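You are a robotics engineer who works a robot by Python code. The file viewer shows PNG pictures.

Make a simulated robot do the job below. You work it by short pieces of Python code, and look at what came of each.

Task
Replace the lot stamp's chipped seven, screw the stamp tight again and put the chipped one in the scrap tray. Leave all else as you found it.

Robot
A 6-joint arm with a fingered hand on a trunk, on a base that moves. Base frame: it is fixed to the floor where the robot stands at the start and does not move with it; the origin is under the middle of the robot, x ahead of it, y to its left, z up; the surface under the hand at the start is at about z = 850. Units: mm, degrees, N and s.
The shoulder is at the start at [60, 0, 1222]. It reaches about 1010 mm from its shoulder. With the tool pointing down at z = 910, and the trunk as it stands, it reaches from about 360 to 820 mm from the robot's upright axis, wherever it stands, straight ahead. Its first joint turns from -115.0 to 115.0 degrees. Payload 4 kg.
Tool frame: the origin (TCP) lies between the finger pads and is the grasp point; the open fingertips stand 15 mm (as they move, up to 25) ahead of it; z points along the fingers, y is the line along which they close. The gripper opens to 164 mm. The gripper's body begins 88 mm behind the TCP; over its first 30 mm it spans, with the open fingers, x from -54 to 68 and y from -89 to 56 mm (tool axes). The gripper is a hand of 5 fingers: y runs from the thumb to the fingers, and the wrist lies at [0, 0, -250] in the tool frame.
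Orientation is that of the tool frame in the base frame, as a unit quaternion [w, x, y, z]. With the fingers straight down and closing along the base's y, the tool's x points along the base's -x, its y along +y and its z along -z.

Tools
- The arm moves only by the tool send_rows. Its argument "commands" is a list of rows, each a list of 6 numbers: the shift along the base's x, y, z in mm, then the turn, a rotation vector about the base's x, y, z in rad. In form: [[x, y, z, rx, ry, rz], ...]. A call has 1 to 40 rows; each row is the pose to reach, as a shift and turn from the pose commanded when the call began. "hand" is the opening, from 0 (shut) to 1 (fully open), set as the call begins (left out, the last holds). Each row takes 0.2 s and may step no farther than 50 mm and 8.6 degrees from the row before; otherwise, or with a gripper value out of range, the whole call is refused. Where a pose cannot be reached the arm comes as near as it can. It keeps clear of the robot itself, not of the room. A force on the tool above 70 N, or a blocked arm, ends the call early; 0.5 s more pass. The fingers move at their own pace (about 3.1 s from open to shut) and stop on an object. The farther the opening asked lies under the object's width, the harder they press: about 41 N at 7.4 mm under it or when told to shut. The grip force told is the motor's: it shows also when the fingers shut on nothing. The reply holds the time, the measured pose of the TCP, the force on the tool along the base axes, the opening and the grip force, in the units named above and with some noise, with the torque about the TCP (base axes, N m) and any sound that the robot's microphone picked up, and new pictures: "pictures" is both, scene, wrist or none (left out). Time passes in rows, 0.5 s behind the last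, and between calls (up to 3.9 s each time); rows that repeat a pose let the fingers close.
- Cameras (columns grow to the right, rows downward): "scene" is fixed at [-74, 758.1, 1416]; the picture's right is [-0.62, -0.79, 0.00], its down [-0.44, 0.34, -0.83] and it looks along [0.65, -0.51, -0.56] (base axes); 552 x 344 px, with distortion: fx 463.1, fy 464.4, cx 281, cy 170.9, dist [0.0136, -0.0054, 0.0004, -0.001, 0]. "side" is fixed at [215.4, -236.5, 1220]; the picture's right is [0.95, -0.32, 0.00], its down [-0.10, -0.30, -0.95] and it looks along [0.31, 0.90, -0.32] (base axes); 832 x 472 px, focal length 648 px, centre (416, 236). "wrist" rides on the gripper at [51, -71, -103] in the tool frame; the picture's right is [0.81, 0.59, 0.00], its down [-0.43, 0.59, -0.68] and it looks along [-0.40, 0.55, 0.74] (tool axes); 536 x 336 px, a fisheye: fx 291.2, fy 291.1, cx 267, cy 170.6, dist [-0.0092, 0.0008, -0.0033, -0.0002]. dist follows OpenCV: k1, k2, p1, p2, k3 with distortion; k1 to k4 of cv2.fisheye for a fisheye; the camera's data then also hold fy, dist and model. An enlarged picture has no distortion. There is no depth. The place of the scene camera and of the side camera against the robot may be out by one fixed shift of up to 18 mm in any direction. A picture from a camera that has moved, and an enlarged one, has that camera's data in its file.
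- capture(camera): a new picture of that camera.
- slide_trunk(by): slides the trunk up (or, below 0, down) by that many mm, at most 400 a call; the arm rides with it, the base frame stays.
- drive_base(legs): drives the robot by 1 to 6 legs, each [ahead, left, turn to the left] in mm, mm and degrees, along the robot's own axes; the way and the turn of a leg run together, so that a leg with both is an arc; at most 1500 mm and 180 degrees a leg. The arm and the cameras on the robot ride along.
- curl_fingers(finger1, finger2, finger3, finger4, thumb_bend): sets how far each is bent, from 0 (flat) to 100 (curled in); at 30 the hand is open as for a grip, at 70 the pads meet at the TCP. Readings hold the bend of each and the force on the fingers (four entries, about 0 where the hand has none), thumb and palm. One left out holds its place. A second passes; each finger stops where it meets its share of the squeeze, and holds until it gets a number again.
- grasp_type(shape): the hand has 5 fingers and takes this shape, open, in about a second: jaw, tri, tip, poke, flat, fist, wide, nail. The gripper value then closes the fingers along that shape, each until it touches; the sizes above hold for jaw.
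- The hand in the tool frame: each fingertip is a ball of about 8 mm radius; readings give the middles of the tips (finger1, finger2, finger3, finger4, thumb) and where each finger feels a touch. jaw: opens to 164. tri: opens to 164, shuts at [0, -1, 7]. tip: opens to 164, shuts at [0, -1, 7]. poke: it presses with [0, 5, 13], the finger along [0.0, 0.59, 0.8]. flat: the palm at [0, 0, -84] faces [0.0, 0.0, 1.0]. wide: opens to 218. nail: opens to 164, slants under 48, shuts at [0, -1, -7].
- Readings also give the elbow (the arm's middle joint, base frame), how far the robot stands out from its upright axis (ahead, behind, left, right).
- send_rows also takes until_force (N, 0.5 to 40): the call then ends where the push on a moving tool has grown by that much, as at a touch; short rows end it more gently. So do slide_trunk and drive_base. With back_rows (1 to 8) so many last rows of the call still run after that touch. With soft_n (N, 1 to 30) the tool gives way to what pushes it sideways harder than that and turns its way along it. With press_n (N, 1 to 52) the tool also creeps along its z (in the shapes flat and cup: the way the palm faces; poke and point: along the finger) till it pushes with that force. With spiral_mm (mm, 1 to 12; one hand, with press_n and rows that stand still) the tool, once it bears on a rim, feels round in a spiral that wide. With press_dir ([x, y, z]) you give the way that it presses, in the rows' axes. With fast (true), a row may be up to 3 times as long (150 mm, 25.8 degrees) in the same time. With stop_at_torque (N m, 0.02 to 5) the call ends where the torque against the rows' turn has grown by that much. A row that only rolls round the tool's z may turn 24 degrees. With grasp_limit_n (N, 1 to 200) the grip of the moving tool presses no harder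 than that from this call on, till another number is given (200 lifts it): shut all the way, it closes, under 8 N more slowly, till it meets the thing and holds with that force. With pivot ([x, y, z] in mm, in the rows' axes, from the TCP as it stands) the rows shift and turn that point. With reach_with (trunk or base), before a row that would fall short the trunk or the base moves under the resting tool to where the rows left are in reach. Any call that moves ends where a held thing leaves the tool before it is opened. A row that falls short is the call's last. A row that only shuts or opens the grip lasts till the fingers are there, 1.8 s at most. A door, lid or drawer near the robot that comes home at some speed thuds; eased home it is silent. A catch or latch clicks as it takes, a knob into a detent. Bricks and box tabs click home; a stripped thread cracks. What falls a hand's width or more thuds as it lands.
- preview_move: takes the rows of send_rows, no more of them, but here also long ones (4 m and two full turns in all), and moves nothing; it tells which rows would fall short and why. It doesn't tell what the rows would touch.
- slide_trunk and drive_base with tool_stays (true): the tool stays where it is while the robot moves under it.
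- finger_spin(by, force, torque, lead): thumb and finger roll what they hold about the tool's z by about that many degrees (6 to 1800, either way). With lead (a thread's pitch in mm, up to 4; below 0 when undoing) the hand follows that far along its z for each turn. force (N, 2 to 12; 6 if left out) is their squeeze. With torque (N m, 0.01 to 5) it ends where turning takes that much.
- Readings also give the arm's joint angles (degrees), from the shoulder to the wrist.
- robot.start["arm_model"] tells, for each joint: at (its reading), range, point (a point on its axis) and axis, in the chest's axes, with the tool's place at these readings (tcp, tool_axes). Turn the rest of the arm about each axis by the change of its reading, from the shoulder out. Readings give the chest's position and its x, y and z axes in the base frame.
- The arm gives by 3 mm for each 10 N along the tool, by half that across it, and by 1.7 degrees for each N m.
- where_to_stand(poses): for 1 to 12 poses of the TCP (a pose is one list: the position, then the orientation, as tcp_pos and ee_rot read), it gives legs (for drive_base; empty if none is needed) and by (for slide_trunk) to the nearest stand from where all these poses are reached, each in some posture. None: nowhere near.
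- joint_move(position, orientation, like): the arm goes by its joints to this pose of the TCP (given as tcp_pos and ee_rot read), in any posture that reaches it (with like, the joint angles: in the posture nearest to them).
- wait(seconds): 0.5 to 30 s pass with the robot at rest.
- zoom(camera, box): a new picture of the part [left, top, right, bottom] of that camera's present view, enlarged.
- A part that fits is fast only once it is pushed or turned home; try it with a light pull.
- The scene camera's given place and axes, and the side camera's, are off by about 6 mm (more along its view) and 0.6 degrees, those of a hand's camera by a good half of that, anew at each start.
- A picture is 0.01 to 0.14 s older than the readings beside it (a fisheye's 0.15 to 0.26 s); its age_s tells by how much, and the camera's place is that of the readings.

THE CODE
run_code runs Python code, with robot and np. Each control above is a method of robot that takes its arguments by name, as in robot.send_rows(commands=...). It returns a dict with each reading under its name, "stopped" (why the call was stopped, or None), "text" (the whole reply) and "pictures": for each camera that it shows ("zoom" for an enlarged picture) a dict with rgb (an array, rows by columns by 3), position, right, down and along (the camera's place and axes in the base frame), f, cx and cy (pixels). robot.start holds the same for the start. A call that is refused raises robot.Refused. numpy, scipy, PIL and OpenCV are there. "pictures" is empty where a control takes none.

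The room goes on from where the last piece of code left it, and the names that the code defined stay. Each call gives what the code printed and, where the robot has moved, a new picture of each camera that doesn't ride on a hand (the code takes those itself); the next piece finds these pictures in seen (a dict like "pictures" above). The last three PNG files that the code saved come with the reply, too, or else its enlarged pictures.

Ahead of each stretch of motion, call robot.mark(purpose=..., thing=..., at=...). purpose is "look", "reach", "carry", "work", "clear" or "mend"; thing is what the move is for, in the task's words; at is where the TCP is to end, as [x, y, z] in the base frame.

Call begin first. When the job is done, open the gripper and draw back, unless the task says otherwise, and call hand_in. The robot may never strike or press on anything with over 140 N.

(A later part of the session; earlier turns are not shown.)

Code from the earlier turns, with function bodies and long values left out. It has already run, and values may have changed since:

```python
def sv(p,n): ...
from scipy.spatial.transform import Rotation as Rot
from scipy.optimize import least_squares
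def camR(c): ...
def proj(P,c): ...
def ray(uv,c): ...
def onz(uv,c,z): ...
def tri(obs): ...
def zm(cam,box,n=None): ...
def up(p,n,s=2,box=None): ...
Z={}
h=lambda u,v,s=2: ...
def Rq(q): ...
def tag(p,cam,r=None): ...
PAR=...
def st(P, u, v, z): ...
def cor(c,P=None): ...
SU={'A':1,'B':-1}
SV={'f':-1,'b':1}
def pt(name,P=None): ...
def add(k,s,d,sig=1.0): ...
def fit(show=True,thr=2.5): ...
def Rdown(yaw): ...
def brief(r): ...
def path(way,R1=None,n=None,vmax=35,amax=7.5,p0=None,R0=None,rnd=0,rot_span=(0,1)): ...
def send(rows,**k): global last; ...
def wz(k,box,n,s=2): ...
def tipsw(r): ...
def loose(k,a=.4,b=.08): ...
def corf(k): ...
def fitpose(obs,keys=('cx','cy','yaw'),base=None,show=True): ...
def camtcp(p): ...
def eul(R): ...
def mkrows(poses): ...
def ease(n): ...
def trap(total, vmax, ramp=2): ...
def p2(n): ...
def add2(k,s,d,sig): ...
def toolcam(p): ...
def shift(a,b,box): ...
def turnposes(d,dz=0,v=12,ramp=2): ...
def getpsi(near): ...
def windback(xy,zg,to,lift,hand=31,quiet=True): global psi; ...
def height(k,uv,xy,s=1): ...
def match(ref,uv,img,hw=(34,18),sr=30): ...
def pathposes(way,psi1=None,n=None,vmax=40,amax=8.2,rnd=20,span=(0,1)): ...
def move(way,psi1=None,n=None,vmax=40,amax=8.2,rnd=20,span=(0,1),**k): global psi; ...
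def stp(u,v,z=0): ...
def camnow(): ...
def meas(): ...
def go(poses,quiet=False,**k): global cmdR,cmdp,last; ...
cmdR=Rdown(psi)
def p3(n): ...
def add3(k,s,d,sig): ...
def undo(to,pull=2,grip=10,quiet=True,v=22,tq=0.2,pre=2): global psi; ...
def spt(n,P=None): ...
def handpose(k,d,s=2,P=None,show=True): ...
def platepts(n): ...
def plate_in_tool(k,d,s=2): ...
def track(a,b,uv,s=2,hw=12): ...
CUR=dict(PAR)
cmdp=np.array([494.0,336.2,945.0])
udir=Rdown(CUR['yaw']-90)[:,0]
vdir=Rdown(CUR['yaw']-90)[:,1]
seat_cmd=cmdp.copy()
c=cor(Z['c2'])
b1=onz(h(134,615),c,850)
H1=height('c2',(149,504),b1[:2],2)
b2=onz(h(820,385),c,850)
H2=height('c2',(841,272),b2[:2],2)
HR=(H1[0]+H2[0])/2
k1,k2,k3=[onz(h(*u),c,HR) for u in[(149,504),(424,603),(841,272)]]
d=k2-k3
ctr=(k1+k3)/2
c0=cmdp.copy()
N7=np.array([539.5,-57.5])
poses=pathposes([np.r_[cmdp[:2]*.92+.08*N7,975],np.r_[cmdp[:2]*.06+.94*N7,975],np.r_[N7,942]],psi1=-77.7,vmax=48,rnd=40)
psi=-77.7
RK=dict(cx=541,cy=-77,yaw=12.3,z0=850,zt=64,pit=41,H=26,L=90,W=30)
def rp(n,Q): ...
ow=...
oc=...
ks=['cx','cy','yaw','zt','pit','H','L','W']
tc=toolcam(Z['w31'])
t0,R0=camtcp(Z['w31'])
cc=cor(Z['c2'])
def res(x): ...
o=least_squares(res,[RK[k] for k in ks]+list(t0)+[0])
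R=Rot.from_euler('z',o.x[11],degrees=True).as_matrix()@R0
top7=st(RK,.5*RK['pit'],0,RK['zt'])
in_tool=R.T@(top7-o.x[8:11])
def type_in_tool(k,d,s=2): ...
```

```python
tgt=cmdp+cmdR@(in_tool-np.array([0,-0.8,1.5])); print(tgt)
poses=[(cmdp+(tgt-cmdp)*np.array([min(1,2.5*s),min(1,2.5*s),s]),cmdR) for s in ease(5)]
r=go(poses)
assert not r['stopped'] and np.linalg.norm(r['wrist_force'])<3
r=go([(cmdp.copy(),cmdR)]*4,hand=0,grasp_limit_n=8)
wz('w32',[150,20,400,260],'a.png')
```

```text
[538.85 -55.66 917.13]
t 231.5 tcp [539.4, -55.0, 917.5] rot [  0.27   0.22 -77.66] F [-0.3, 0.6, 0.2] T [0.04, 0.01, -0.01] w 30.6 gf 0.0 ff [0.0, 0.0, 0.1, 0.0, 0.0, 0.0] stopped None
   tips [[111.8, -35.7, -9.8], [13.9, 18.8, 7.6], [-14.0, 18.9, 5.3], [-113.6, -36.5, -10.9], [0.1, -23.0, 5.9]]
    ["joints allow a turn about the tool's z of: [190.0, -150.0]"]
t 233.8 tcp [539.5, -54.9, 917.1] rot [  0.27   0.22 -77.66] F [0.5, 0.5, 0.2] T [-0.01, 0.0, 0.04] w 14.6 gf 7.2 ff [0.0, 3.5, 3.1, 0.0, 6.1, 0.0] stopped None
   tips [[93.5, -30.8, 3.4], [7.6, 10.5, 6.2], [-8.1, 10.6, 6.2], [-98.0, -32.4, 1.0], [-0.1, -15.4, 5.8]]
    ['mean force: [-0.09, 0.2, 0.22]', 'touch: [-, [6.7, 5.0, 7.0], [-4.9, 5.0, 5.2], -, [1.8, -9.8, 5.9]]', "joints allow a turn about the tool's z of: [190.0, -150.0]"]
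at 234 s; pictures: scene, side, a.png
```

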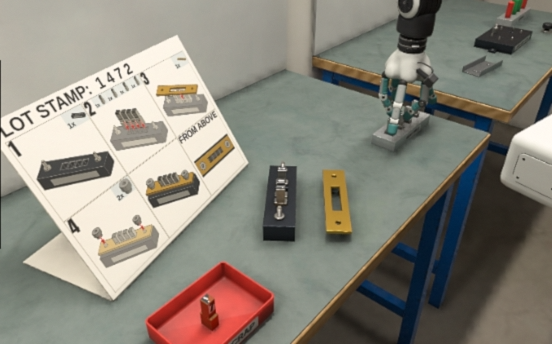

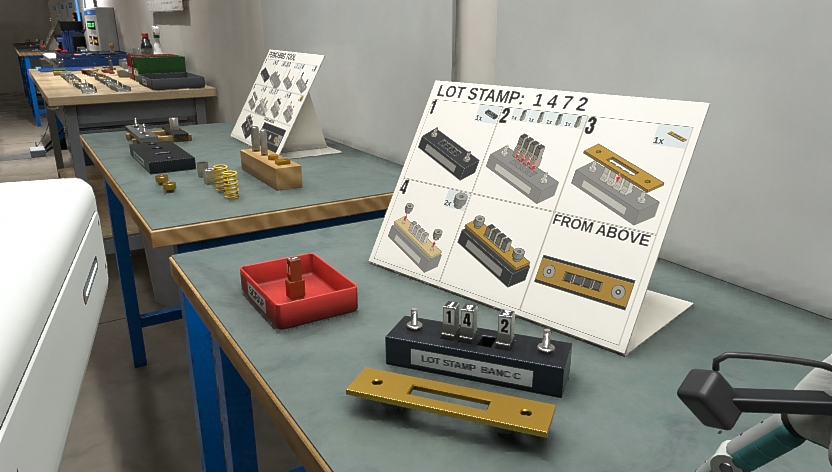

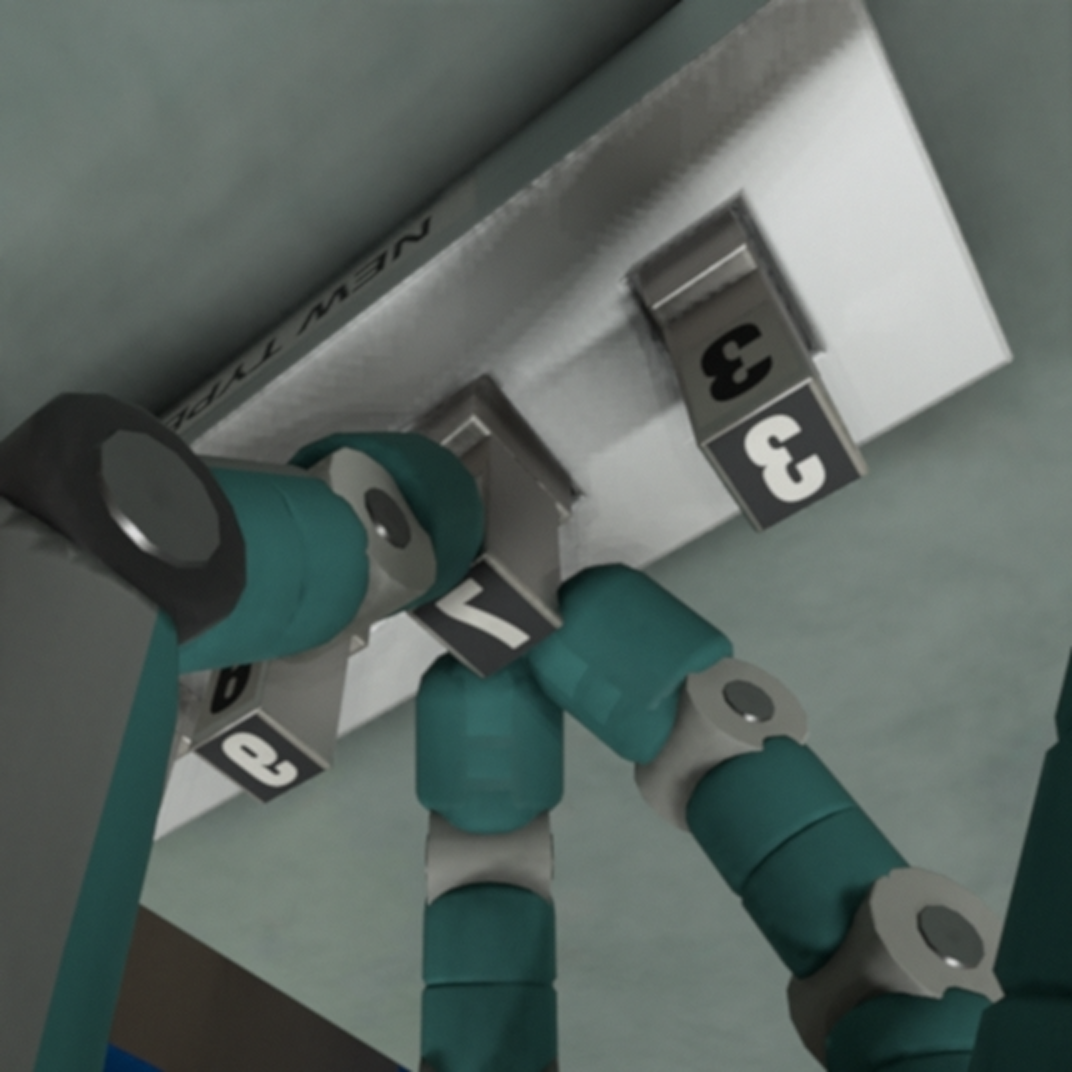

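```python
robot.mark(purpose='carry',thing='new seven into its pocket',at=[float(seat_cmd[0]),float(seat_cmd[1]),921.5])
c0=cmdp.copy(); psi0=psi
pre=[(c0+[0,0,d],cmdR) for d in (2,7,15,28)]
cmdp_save=cmdp.copy(); cmdp=pre[-1][0].copy()
rest=pathposes([np.r_[c0[:2],990],np.r_[seat_cmd[:2],990],np.r_[seat_cmd[:2],977]],psi1=CUR['yaw']-90,vmax=46,rnd=30,span=(.25,.9))
cmdp=cmdp_save
r=go(pre+rest[1:]+[rest[-1]]); psi=CUR['yaw']-90
wz('w33',[150,20,400,260],'a.png')
Z['s37']=tag(zm('side',[415,245,565,365],'b.png'),'side')
Z['c9']=tag(zm('scene',[238,130,330,215]),'scene'); up(Z['c9'],'c.png')
```

```text
t 237.8 tcp [499.6, 328.3, 976.1] rot [  0.28   0.22 -39.77] F [-0.4, -0.4, -1.2] T [0.04, -0.02, 0.02] w 13.2 gf 7.6 ff [0.1, 6.5, 2.4, 0.1, 5.2, 0.1] stopped None
   tips [[89.3, -28.3, 4.6], [8.1, 11.0, 6.8], [-7.6, 9.8, 5.5], [-88.8, -29.4, 4.8], [0.5, -13.9, 6.1]]
    ['touch: [-, [5.9, 5.7, 6.6], [-1.1, 8.4, 6.0], -, [2.3, -7.9, 6.0]]', "joints allow a turn about the tool's z of: [180.0, -160.0]"]
at 238 s; pictures: scene, side, a.png, b.png, c.png
```

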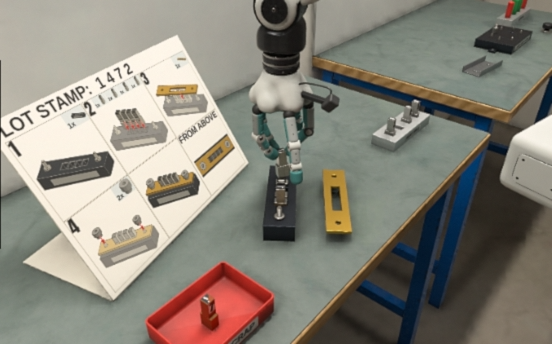

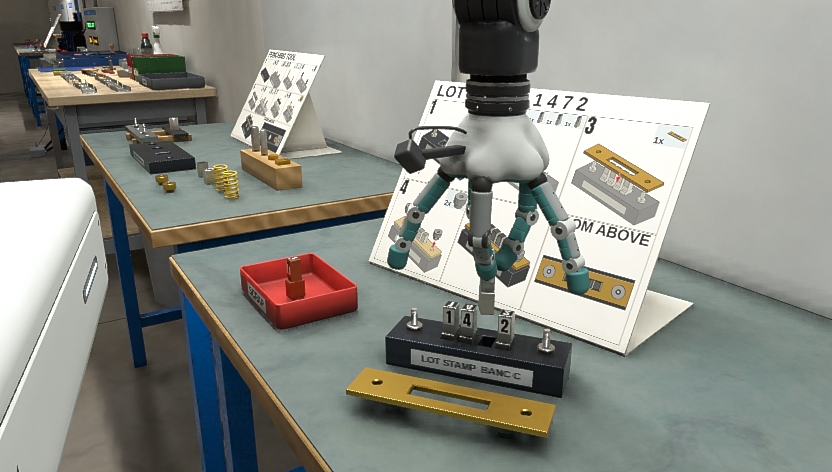

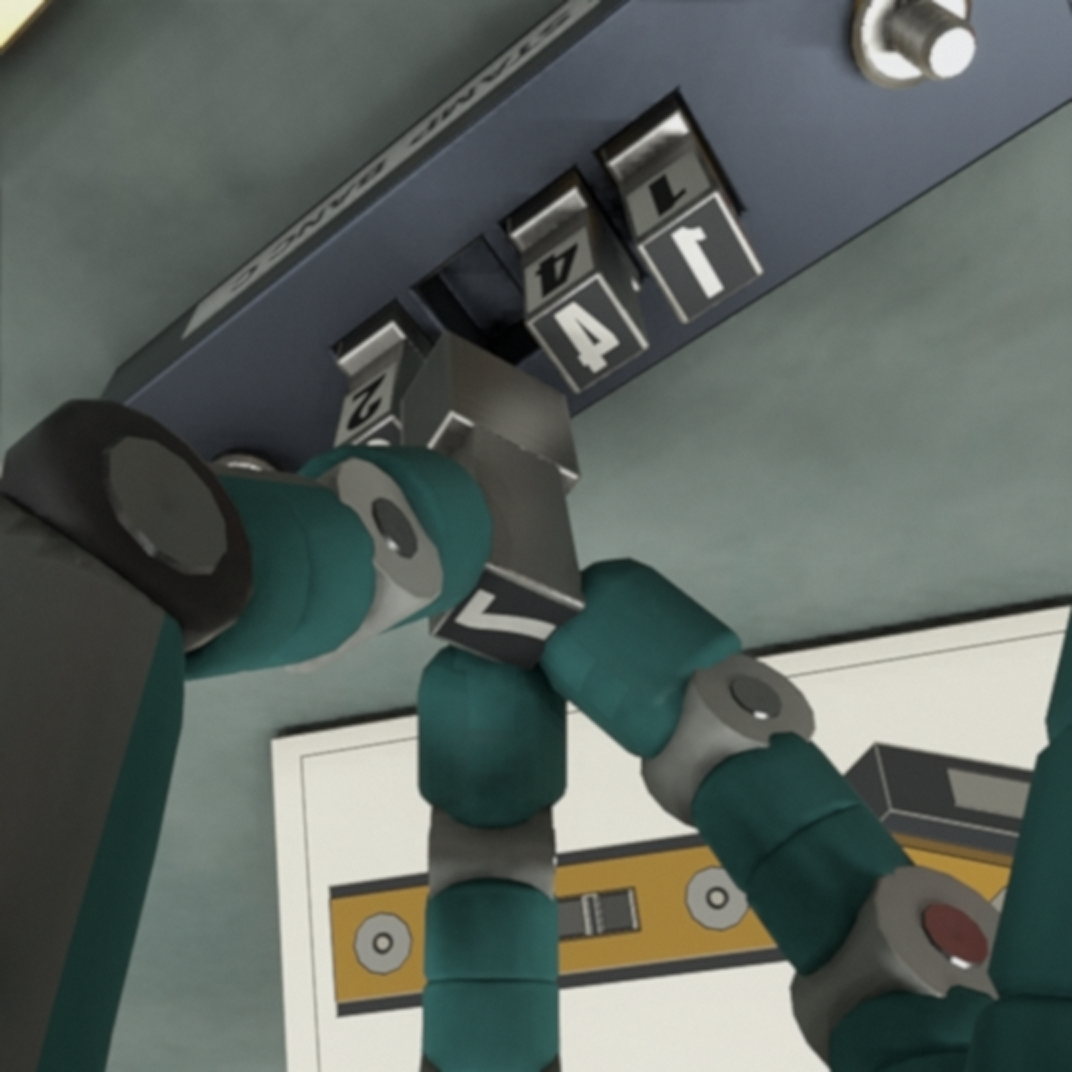

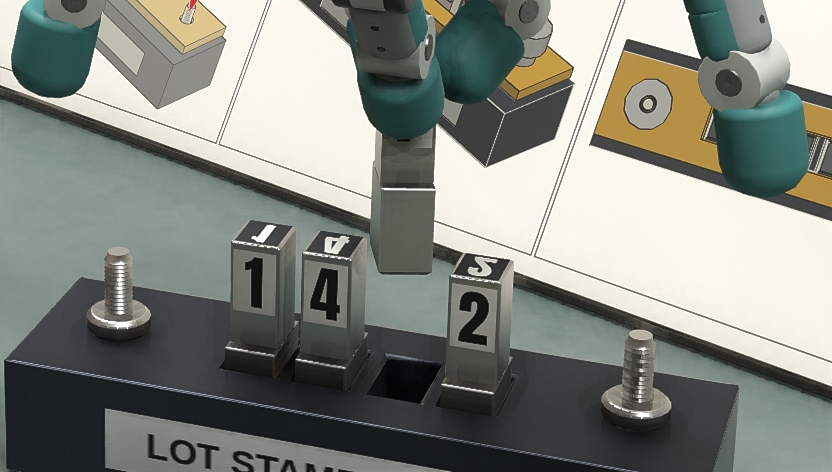

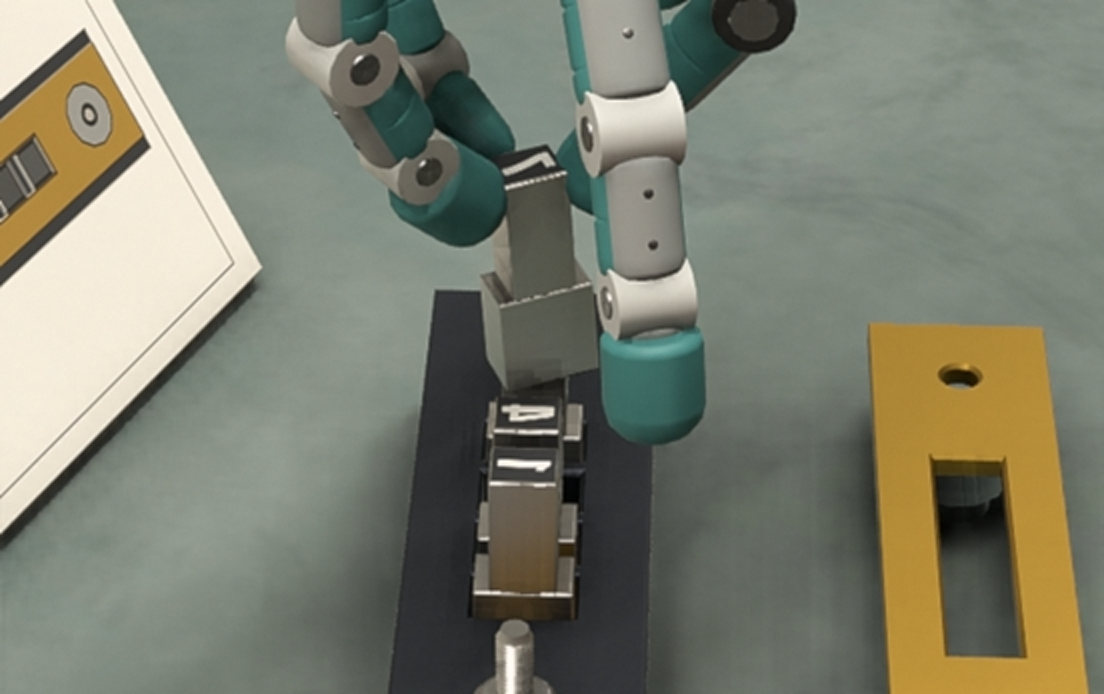

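```python
def wcam(k,t,R):
    tc=toolcam(Z[k]); c=dict(tc); c['position']=t+R@tc['position']; c['right'],c['down'],c['along']=camR(tc)@R.T; return c
t30,R30=handpose('w30',{'t1 Af':(720,211),'t1 Ab':(768,294),'t1 Bb':(689,348),'t1 Bf':(638,268),'t4 Af':(597,295),'t4 Ab':(650,370),'t4 Bb':(577,419),'t4 Bf':(522,347),'stud A':(961,67)})
t33,R33=handpose('w33',{'t1 Af':(717,190),'t1 Ab':(763,272),'t1 Bb':(686,324),'t1 Bf':(638,247),'t4 Af':(597,272),'t4 Ab':(649,346),'t4 Bb':(578,394),'t4 Bf':(526,324),'stud A':(951,54)})
TD=dict(hs=30.,hl=50.5,fu=7.5,fv=11.)
def tp(n,D=TD):
    w=n.split(); su,sv_=SU[w[1][0]],SV[w[1][1]]
    if w[0]=='top': return np.array([su*PAR['tu'],sv_*PAR['tv'],0])
    return np.array([su*D['fu'],sv_*D['fv'],D['hs'] if w[0]=='sh' else D['hl']])
Rs=Rdown(CUR['yaw']-90)
def fittype(obs,dims=False,x0=None):
    def res(x):
        D=dict(zip(TD,x[6:])) if dims else TD; R=Rs@Rot.from_rotvec(np.radians(x[3:6])).as_matrix()
        return np.concatenate([(proj(np.array([tp(n,D) for n in d])@R.T+x[:3],c)-np.array([h(*u,s) for u in d.values()])).ravel() for c,s,d in obs])
    o=least_squares(res,np.r_[np.r_[cmdp-[0,0,2],0,0,0],list(TD.values()) if dims else []])
    if dims: TD.update(zip(TD,o.x[6:]))
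    R=Rs@Rot.from_rotvec(np.radians(o.x[3:6])).as_matrix(); ref=stp(-.5*CUR['pit'],0)
    bot=o.x[:3]+R@[0,0,TD['hl']]
    print('top uvz',Rs.T[:2]@(o.x[:3]-ref),o.x[2].round(2),'bottom',Rs.T[:2]@(bot-ref),bot[2].round(2),'rot',o.x[3:6],'rms',np.sqrt(np.mean(o.fun**2)).round(2),'max',np.abs(o.fun).max().round(1)); return o.x[:3],R
pO,RO=fittype([(cor(Z['s34']),1,{'sh Af':(376,188),'sh Bf':(431,193),'bo Af':(374,271),'bo Bf':(426,279),'sh Bb':(446,168),'bo Bb':(444,251)}),(wcam('w30',t30,R30),2,{'bo Af':(474,351),'sh Af':(479,428),'sh Ab':(566,528),'bo Ab':(555,447),'bo Bf':(403,403),'top Af':(494,575),'top Ab':(563,645),'top Bb':(480,692),'top Bf':(409,625)})],dims=True); print(TD)
pN,RN=fittype([(cor(Z['s37']),1,{'sh Af':(381,186),'sh Bf':(436,187),'bo Af':(380,273),'bo Bf':(432,273),'sh Ab':(372,163),'bo Ab':(370,245)}),(wcam('w33',t33,R33),2,{'top Af':(484,562),'top Ab':(585,605),'top Bb':(530,670),'top Bf':(431,632),'bo Af':(445,331),'sh Af':(454,413),'sh Ab':(580,478),'bo Ab':(566,395)}),(cor(Z['c9']),2,{'top Af':(565,170),'top Ab':(503,186),'top Bf':(548,146),'sh Ab':(499,303),'sh Af':(593,282),'sh Bb':(481,274),'bo Ab':(507,391),'bo Af':(598,369),'bo Bb':(488,358)})])
print('in tool: old',R30.T@(pO-t30),'new',R33.T@(pN-t33))
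c=cor(Z['s37']); pk=np.array([onz(u,c,850+CUR['hb']) for u in[(364,396),(423,405),(445,362),(386,354)]]); print((pk-stp(-.5*CUR['pit'],0))@Rs[:,:2])
```

```text
hand [500.03 328.16 970.8 ] [  0.22   0.02 -40.06] read [499.49 328.81 973.48] [  0.24   0.01 -40.13] cmd [500.35 328.23 977.  ] rms 0.61
hand [500.74 327.75 978.19] [  0.25   0.06 -39.66] read [500.91 327.48 976.68] [  0.26   0.05 -39.74] cmd [500.35 328.23 977.  ] rms 0.59
top uvz [0.37 1.38] 970.09 bottom [ 0.  -0.3] 918.6 rot [ 1.88 -0.39 -1.46] rms 0.83 max 1.8
{'hs': np.float64(27.923942496520446), 'hl': np.float64(51.51451703923148), 'fu': np.float64(7.188820733887259), 'fv': np.float64(10.377892405292853)}
top uvz [1.09 3.07] 971.77 bottom [ 1.5  -2.56] 920.57 rot [  6.1    1.64 -21.73] rms 2.97 max 5.6
in tool: old [ 0.61 -0.64  0.71] new [2.11 0.9  6.42]
[[  7.68 -13.04]
 [ -8.27 -12.37]
 [ -7.69  13.54]
 [  8.66  12.46]]
at 238 s; pictures: none, as the robot has not moved
```

```python
Z['s38']=tag(zm('side',[455,262,525,352],'a.png'),'side')
Z['c10']=tag(zm('scene',[245,142,320,200]),'scene'); up(Z['c10'],'b.png',2)
wz('w34',[215,85,315,190],'c.png')
print(Z['s38']['age_s'],Z['c10']['age_s'],Z['w34']['age_s'])
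oS=(cor(Z['s37']),1,{'sh Af':(381,186),'sh Bf':(436,187),'bo Af':(380,273),'bo Bf':(432,273),'sh Ab':(372,163),'bo Ab':(370,245)})
oW=(wcam('w33',t33,R33),2,{'top Af':(484,562),'top Ab':(585,605),'top Bb':(530,670),'top Bf':(431,632),'bo Af':(445,331),'sh Af':(454,413),'sh Ab':(580,478),'bo Ab':(566,395)})
oC=(cor(Z['c9']),2,{'top Af':(565,170),'top Ab':(503,186),'top Bf':(548,146),'sh Ab':(499,303),'sh Af':(593,282),'sh Bb':(481,274),'bo Ab':(507,391),'bo Af':(598,369),'bo Bb':(488,358)})
fittype([oS,oC]); p_,R_=fittype([oW]); print(R33.T@(p_-t33))
```

```text
0.038 0.103 0.242
top uvz [1.42 0.9 ] 971.69 bottom [ 1.43 -3.13] 920.33 rot [  4.42   0.84 -21.26] rms 1.51 max 3.7
top uvz [3.55 0.3 ] 978.15 bottom [ 2.56 -3.79] 926.8 rot [  4.71  -0.17 -23.17] rms 0.96 max 1.5
[ 4.6  -1.83  0.04]
at 238 s; pictures: a.png, b.png, c.png
```

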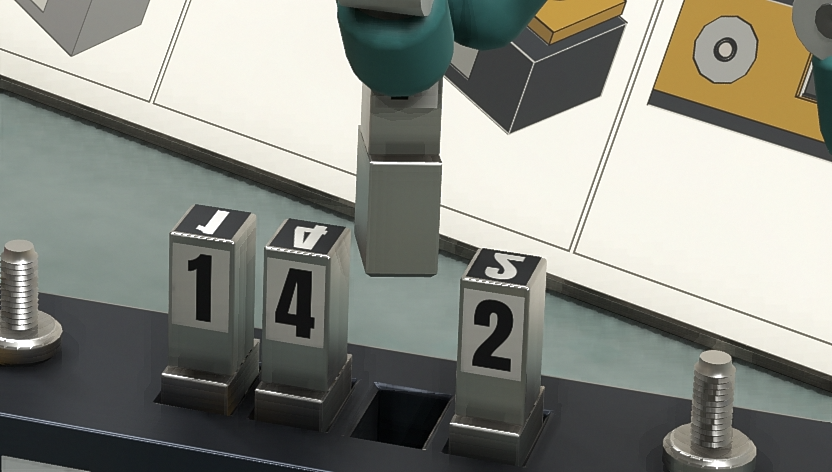

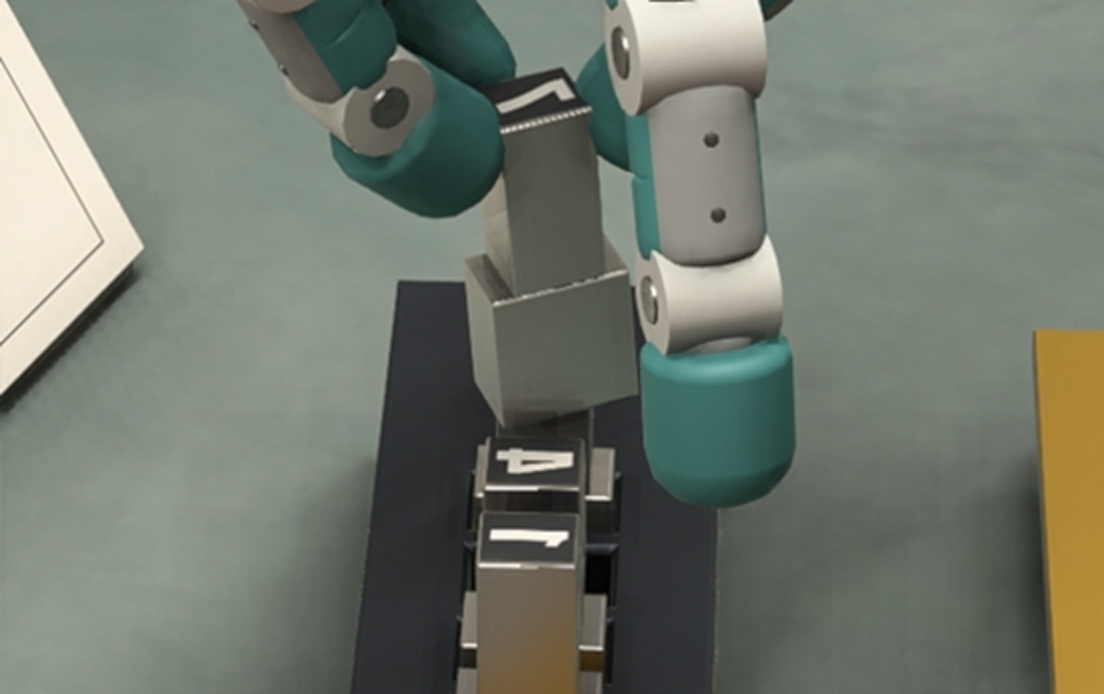

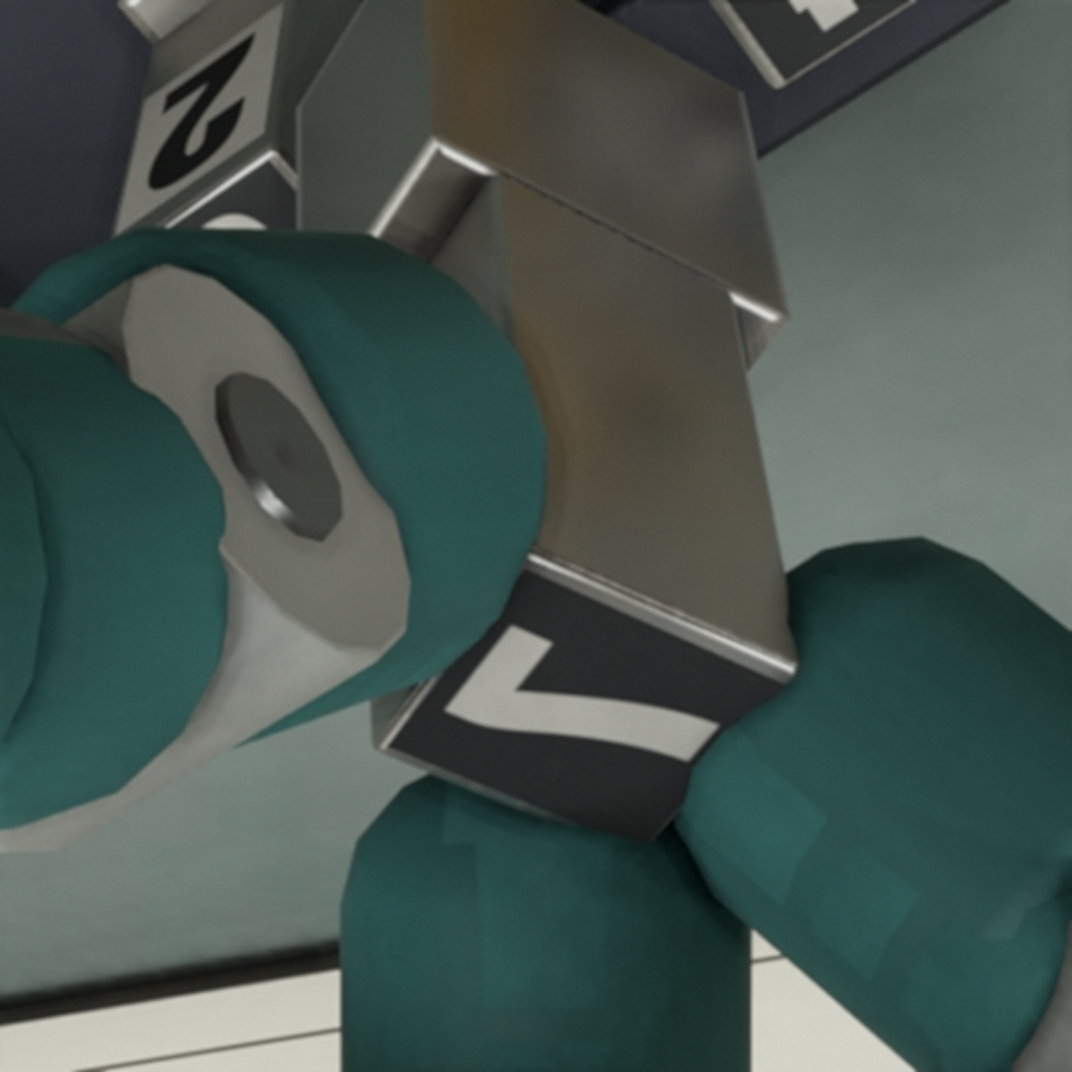

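```python
pN,RN=fittype([oS,oC])
RN=Rs@Rot.from_rotvec(np.radians([4.5,0.6,-21.8])).as_matrix()
REF=stp(-.5*CUR['pit'],0)+0.2*udir+0.1*vdir
def align_poses(ptop,Rt,zbot,n,rot_done=0.6):
    bot=ptop+Rt@[0,0,TD['hl']]; rv=Rot.from_matrix(Rs@Rt.T).as_rotvec(); goal=np.r_[REF[:2],zbot]; out=[]
    for i in range(1,n+1):
        t=i/n; a=min(1,t/rot_done); a=3*a*a-2*a**3; s=3*t*t-2*t**3; s=s**1.3
        dR=Rot.from_rotvec(rv*a).as_matrix(); b=bot+(goal-bot)*np.array([a,a,s])
        out.append((b+dR@(cmdp-bot),dR@cmdR))
    return out
poses=align_poses(pN,RN,850+CUR['hb']+3.5,8,0.55)
r=go(poses); psi=eul(cmdR)[2]; print(eul(cmdR))
Z['s39']=tag(zm('side',[455,285,525,364],'a.png'),'side')
Z['c11']=tag(zm('scene',[240,155,332,213]),'scene'); up(Z['c11'],'b.png',2)
wz('w35',[150,20,400,260],'c.png')
```

```text
top uvz [1.42 0.9 ] 971.69 bottom [ 1.43 -3.13] 920.33 rot [  4.42   0.84 -21.26] rms 1.51 max 3.7
t 239.9 tcp [499.3, 326.7, 942.5] rot [  4.66   0.24 -61.49] F [-0.3, -0.1, -1.9] T [-0.03, 0.0, 0.01] w 15.0 gf 8.3 ff [0.0, 7.0, 2.0, 0.0, 6.2, 0.0] stopped None
   tips [[89.3, -28.3, 4.6], [8.1, 10.9, 5.8], [-7.4, 10.6, 6.2], [-88.8, -29.4, 4.8], [0.1, -13.0, 4.7]]
    ['touch: [-, [5.9, 6.0, 6.1], [-1.4, 8.3, 4.1], -, [1.9, -9.2, 6.3]]', "joints allow a turn about the tool's z of: [160.0, -180.0]"]
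[  4.5    0.26 -61.83]
at 240 s; pictures: scene, side, a.png, b.png, c.png
```

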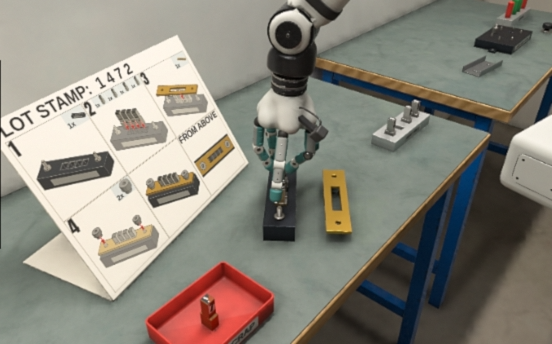

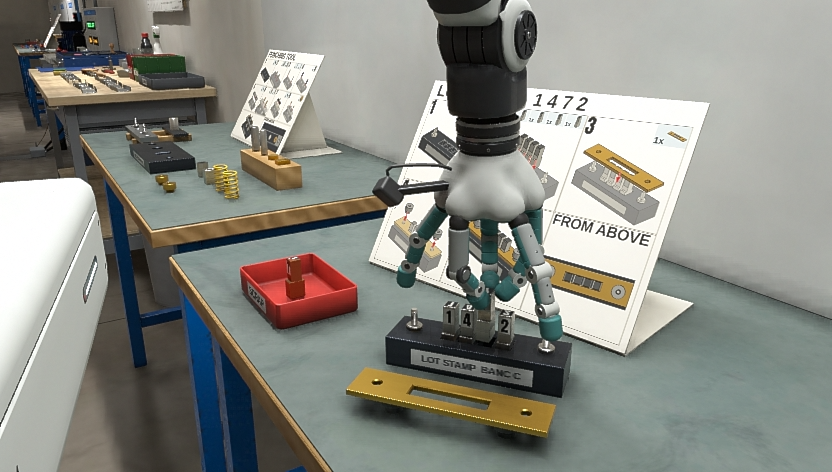

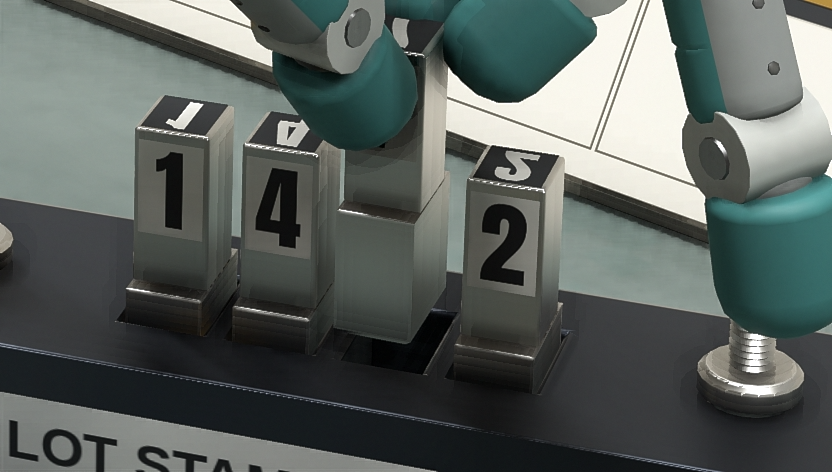

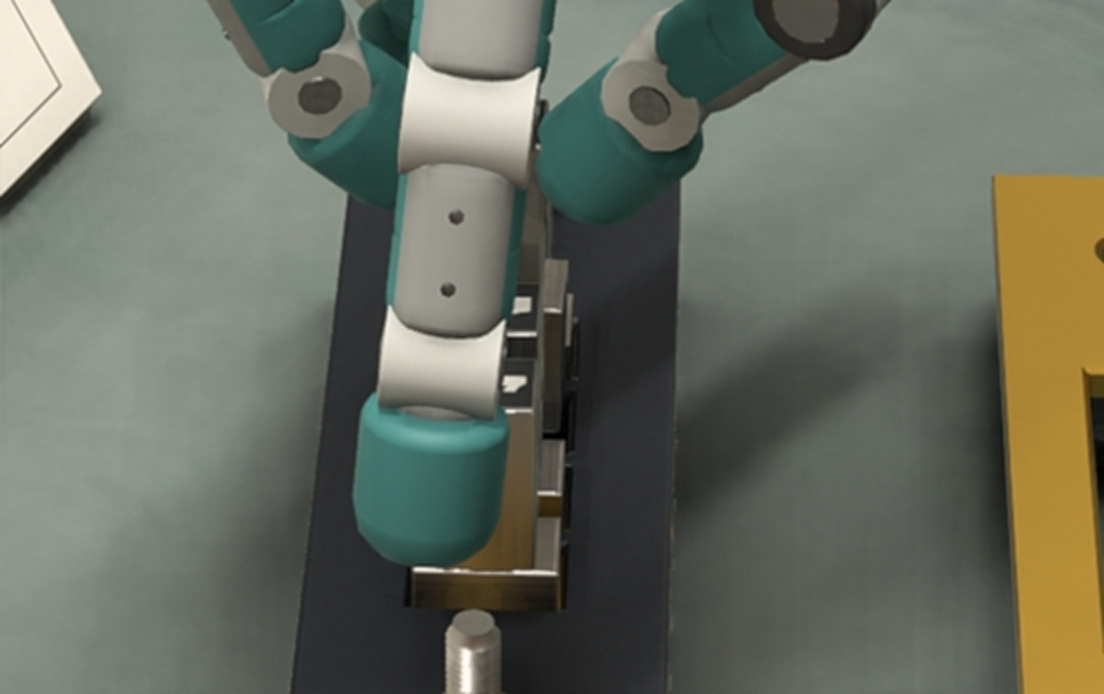

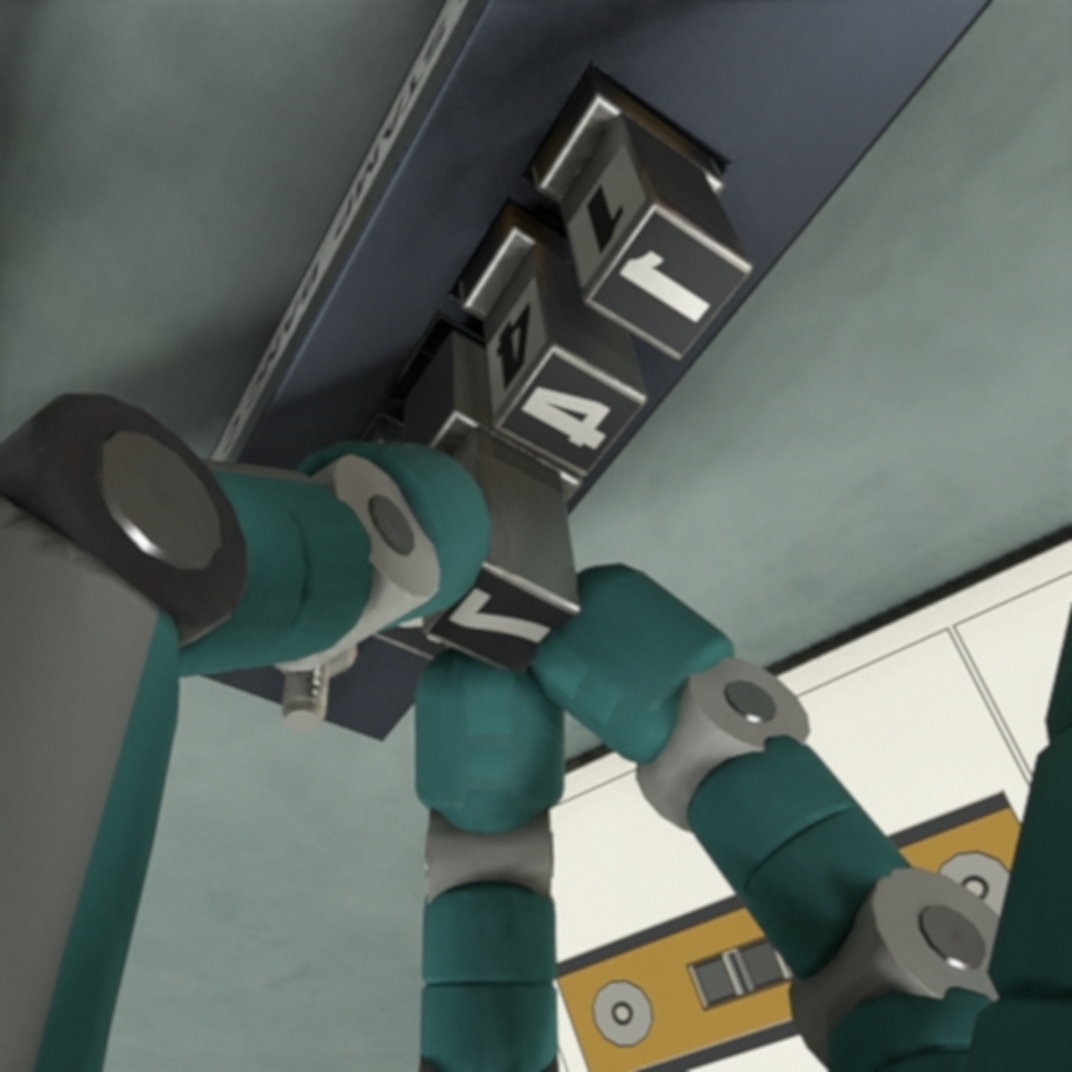

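```python
oS=(cor(Z['s39']),1,{'sh Af':(336,207),'sh Bf':(415,223),'bo Af':(334,329),'bo Bf':(410,345),'bo Bb':(445,291),'top Bf':(423,56)})
oC=(cor(Z['c11']),2,{'sh Af':(566,309),'sh Bf':(569,260),'bo Af':(559,431)})
t35,R35=handpose('w35',{'t1 Af':(654,202),'t1 Ab':(753,267),'t1 Bb':(680,359),'t1 Bf':(583,300),'t4 Af':(553,345),'t4 Ab':(647,397),'t4 Bb':(583,476),'t4 Bf':(495,425),'stud B':(304,717),'ba Bb':(383,741)})
oW=(wcam('w35',t35,R35),2,{'top Ab':(579,609),'top Bb':(524,672),'top Bf':(427,634),'bo Af':(452,330),'sh Af':(455,413),'sh Ab':(582,482)})
fittype([oS,oC]); pN,RN=fittype([oS,oC,oW])
# the seated neighbours by the same picks, as a check of the reference
for n,d in(('4',{'sh Af':(233,303),'sh Bf':(310,319),'top Af':(243,142),'top Bf':(319,155)}),('2',{'sh Af':(454,343),'sh Bf':(534,360),'top Af':(468,178),'top Bf':(546,190),'top Bb':(565,157)})):
    for k,uv in d.items():
        z=850+CUR['zt']-(TD['hs'] if k[0]=='s' else 0); q=onz(uv,cor(Z['s39']),z); print(n,k,Rs.T[:2]@(q-stp(-.5*CUR['pit'],0)))
pk=np.array([onz(u,cor(Z['s39']),850+CUR['hb']) for u in[(340,360),(429,376)]]); print((pk-stp(-.5*CUR['pit'],0))@Rs[:,:2])
```

```text
hand [499.72 325.46 943.08] [  4.62   0.25 -61.61] read [498.58 326.6  943.21] [  4.63   0.26 -61.55] cmd [500.19 325.77 943.81] rms 0.71
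top uvz [ 2.23 -0.18] 940.08 bottom [ 1.77 -0.66] 888.57 rot [ 0.53 -0.51  1.62] rms 2.15 max 6.3
top uvz [1.67 0.35] 940.16 bottom [ 1.73 -0.52] 888.66 rot [0.97 0.04 2.43] rms 2.44 max 5.2
4 sh Af [ 26.77 -13.5 ]
4 sh Bf [ 12.38 -14.55]
4 top Af [27.61 -6.58]
4 top Bf [13.64 -7.06]
2 sh Af [-13.34 -14.36]
2 sh Bf [-27.64 -15.55]
2 top Af [-12.9   -7.01]
2 top Bf [-26.51  -6.96]
2 top Bb [-26.62   7.16]
[[  7.46 -11.98]
 [ -8.63 -12.17]]
at 240 s; pictures: none, as the robot has not moved
```

```python
pN,RN=fittype([oS,oC,oW],dims=True); print(TD)
for c,s,d in(oS,oC,oW):
    print({n:np.round(proj(pN+RN@tp(n),c)[0]-np.array(h(*u,s)),1).tolist() for n,u in d.items()})
c=cor(Z['s39'])
for n,uv in {'4 Af':(233,303),'4 Bf':(310,319),'2 Af':(454,343),'2 Bf':(534,360),'1 Af':(126,288),'1 Bf':(201,302)}.items():
    print(n,Rs.T[:2]@(onz(uv,c,850+CUR['zt']-TD['hs'])-stp(-.5*CUR['pit'],0)))
```

```text
top uvz [1.82 0.15] 941.51 bottom [1.84 0.29] 888.28 rot [-0.15  0.03  1.95] rms 1.12 max 2.3
{'hs': np.float64(29.635043286699773), 'hl': np.float64(53.22697024520126), 'fu': np.float64(6.942337394795677), 'fv': np.float64(10.984130094466762)}
{'sh Af': [1.3, 1.0], 'sh Bf': [-0.7, -1.4], 'bo Af': [-0.2, 0.8], 'bo Bf': [-0.1, -0.9], 'bo Bb': [0.6, -0.7], 'top Bf': [1.6, -1.0]}
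{'sh Af': [-2.3, -0.2], 'sh Bf': [-1.0, -0.9], 'bo Af': [0.5, 0.3]}
{'top Ab': [1.1, -0.4], 'top Bb': [-2.1, 0.2], 'top Bf': [-0.3, -1.9], 'bo Af': [-0.7, -2.1], 'sh Af': [-0.4, -2.0], 'sh Ab': [-0.2, -0.5]}
4 Af [ 27.73 -10.31]
4 Bf [ 13.27 -11.36]
2 Af [-12.59 -11.17]
2 Bf [-26.98 -12.37]
1 Af [ 47.33 -11.49]
1 Bf [ 33.15 -11.94]
at 240 s; pictures: none, as the robot has not moved
```

```python
REF=stp(-.5*CUR['pit'],0)+0.2*udir-0.2*vdir
poses=align_poses(pN,RN,850+CUR['hb']+2.0,2,1.0)
p1,R1=poses[-1]
poses+=[(p1-[0,0,d],R1) for d in (1.5,3,4.5,6,7.5,8.7,9.5)]
r=go(poses,until_force=4.0); psi=eul(cmdR)[2]
print(cmdp,p1)
Z['s40']=tag(zm('side',[455,285,525,364],'a.png'),'side')
wz('w36',[150,20,400,260],'c.png')
```

```text
t 242.1 tcp [500.7, 324.7, 935.3] rot [  4.41   0.15 -59.64] F [0.1, -0.3, 0.5] T [-0.05, 0.0, 0.04] w 14.6 gf 8.4 ff [0.1, 6.5, 4.0, 0.1, 6.9, 0.0] stopped stopped in row 9: the force on the tool changed by as much as was asked; the commanded pose now lies on the row's line, as far along as the tool got
   tips [[89.3, -28.3, 4.6], [7.9, 10.1, 5.5], [-7.4, 10.6, 6.2], [-88.8, -29.4, 4.8], [0.1, -13.0, 4.7]]
    ['touch: [-, [5.7, 5.4, 6.3], [-5.8, 7.0, 10.6], -, [2.1, -9.0, 5.9]]', "joints allow a turn about the tool's z of: [160.0, -180.0]", "stopped in row 9: the force on the tool changed by as much as was asked; the commanded pose now lies on the row's line, as far along as the tool got"]
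[501.29 324.56 935.07] [501.29 324.56 940.94]
at 242 s; pictures: scene, side, a.png, c.png
```

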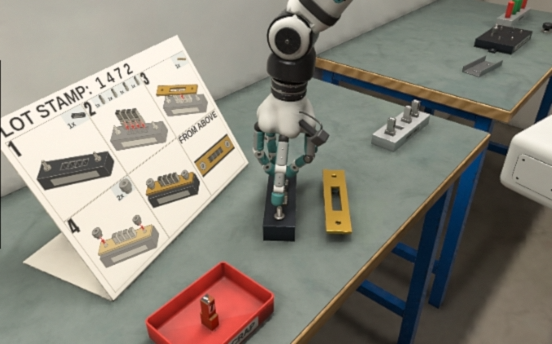

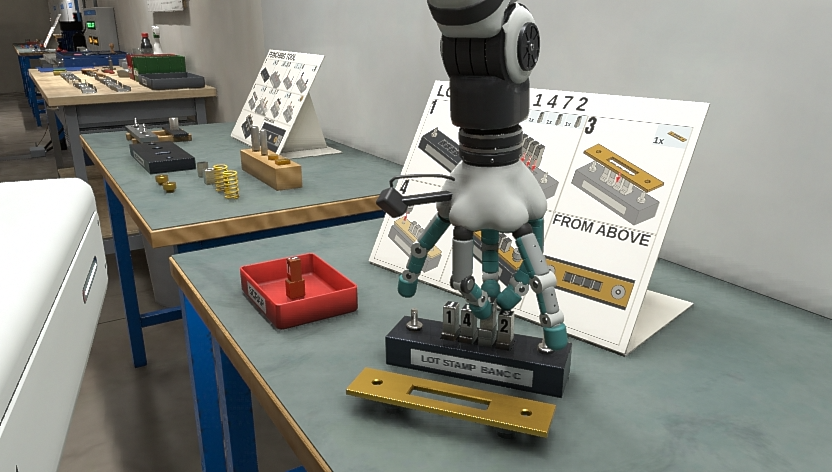

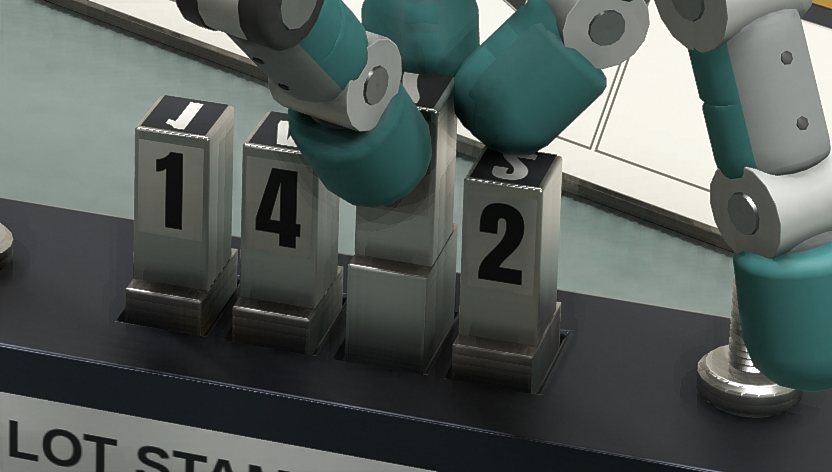

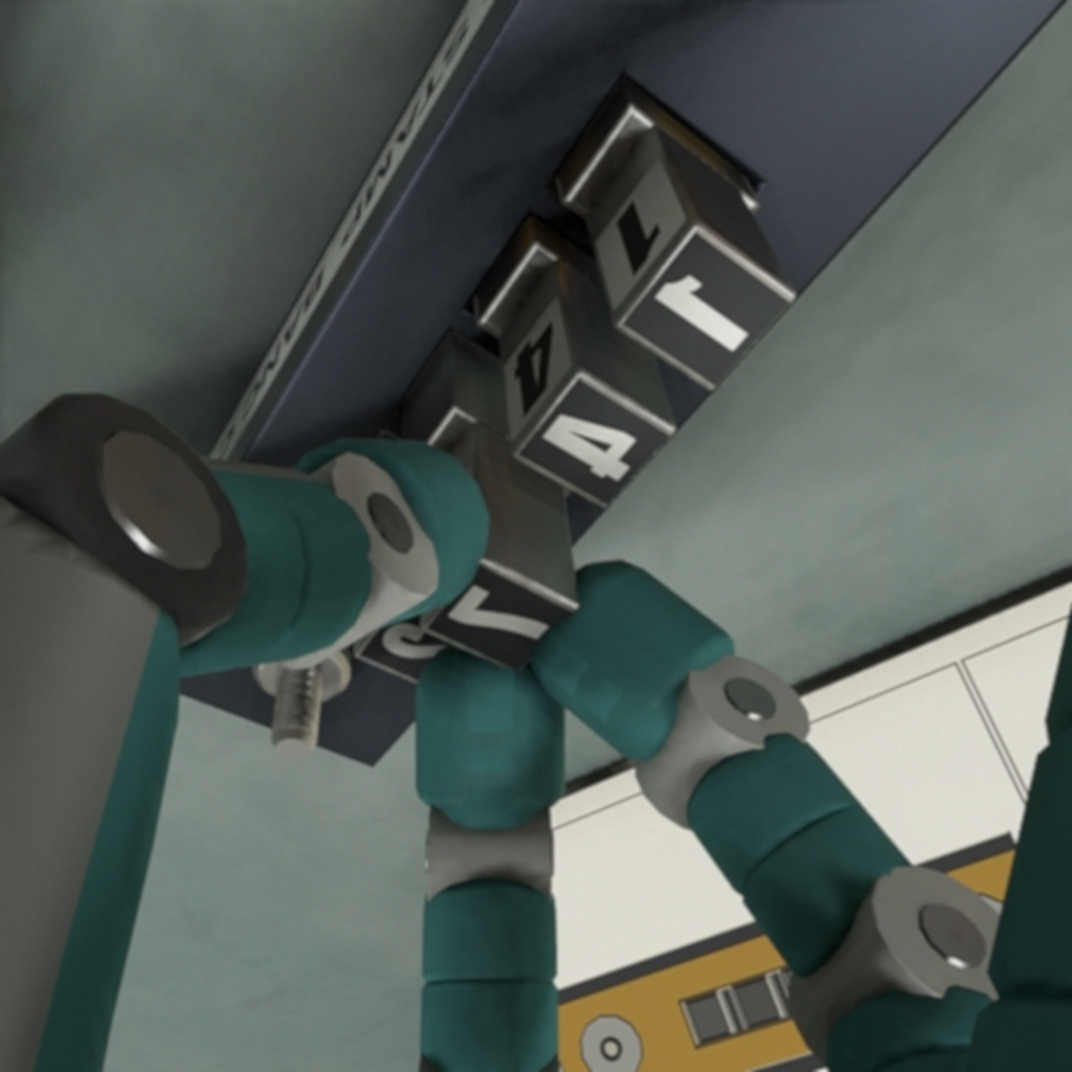

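```python
r=go([(cmdp+[0,0,0.3],cmdR),(cmdp+[0,0,0.8],cmdR)],hand=24/164)
Z['s41']=tag(zm('side',[455,285,525,364],'a.png'),'side')
wz('w37',[150,20,400,260],'c.png')
```

```text
t 243.8 tcp [499.8, 325.2, 935.8] rot [  4.51   0.2  -59.64] F [0.4, 0.4, 0.6] T [0.0, 0.02, -0.02] w 23.6 gf 0.1 ff [0.1, 0.0, 0.1, 0.0, 0.1, 0.1] stopped None
   tips [[111.9, -35.9, -10.4], [11.6, 15.9, 5.9], [-10.5, 15.9, 7.1], [-112.9, -35.8, -10.0], [-0.2, -20.8, 5.3]]
    ["joints allow a turn about the tool's z of: [160.0, -180.0]"]
at 244 s; pictures: scene, side, a.png, c.png
```

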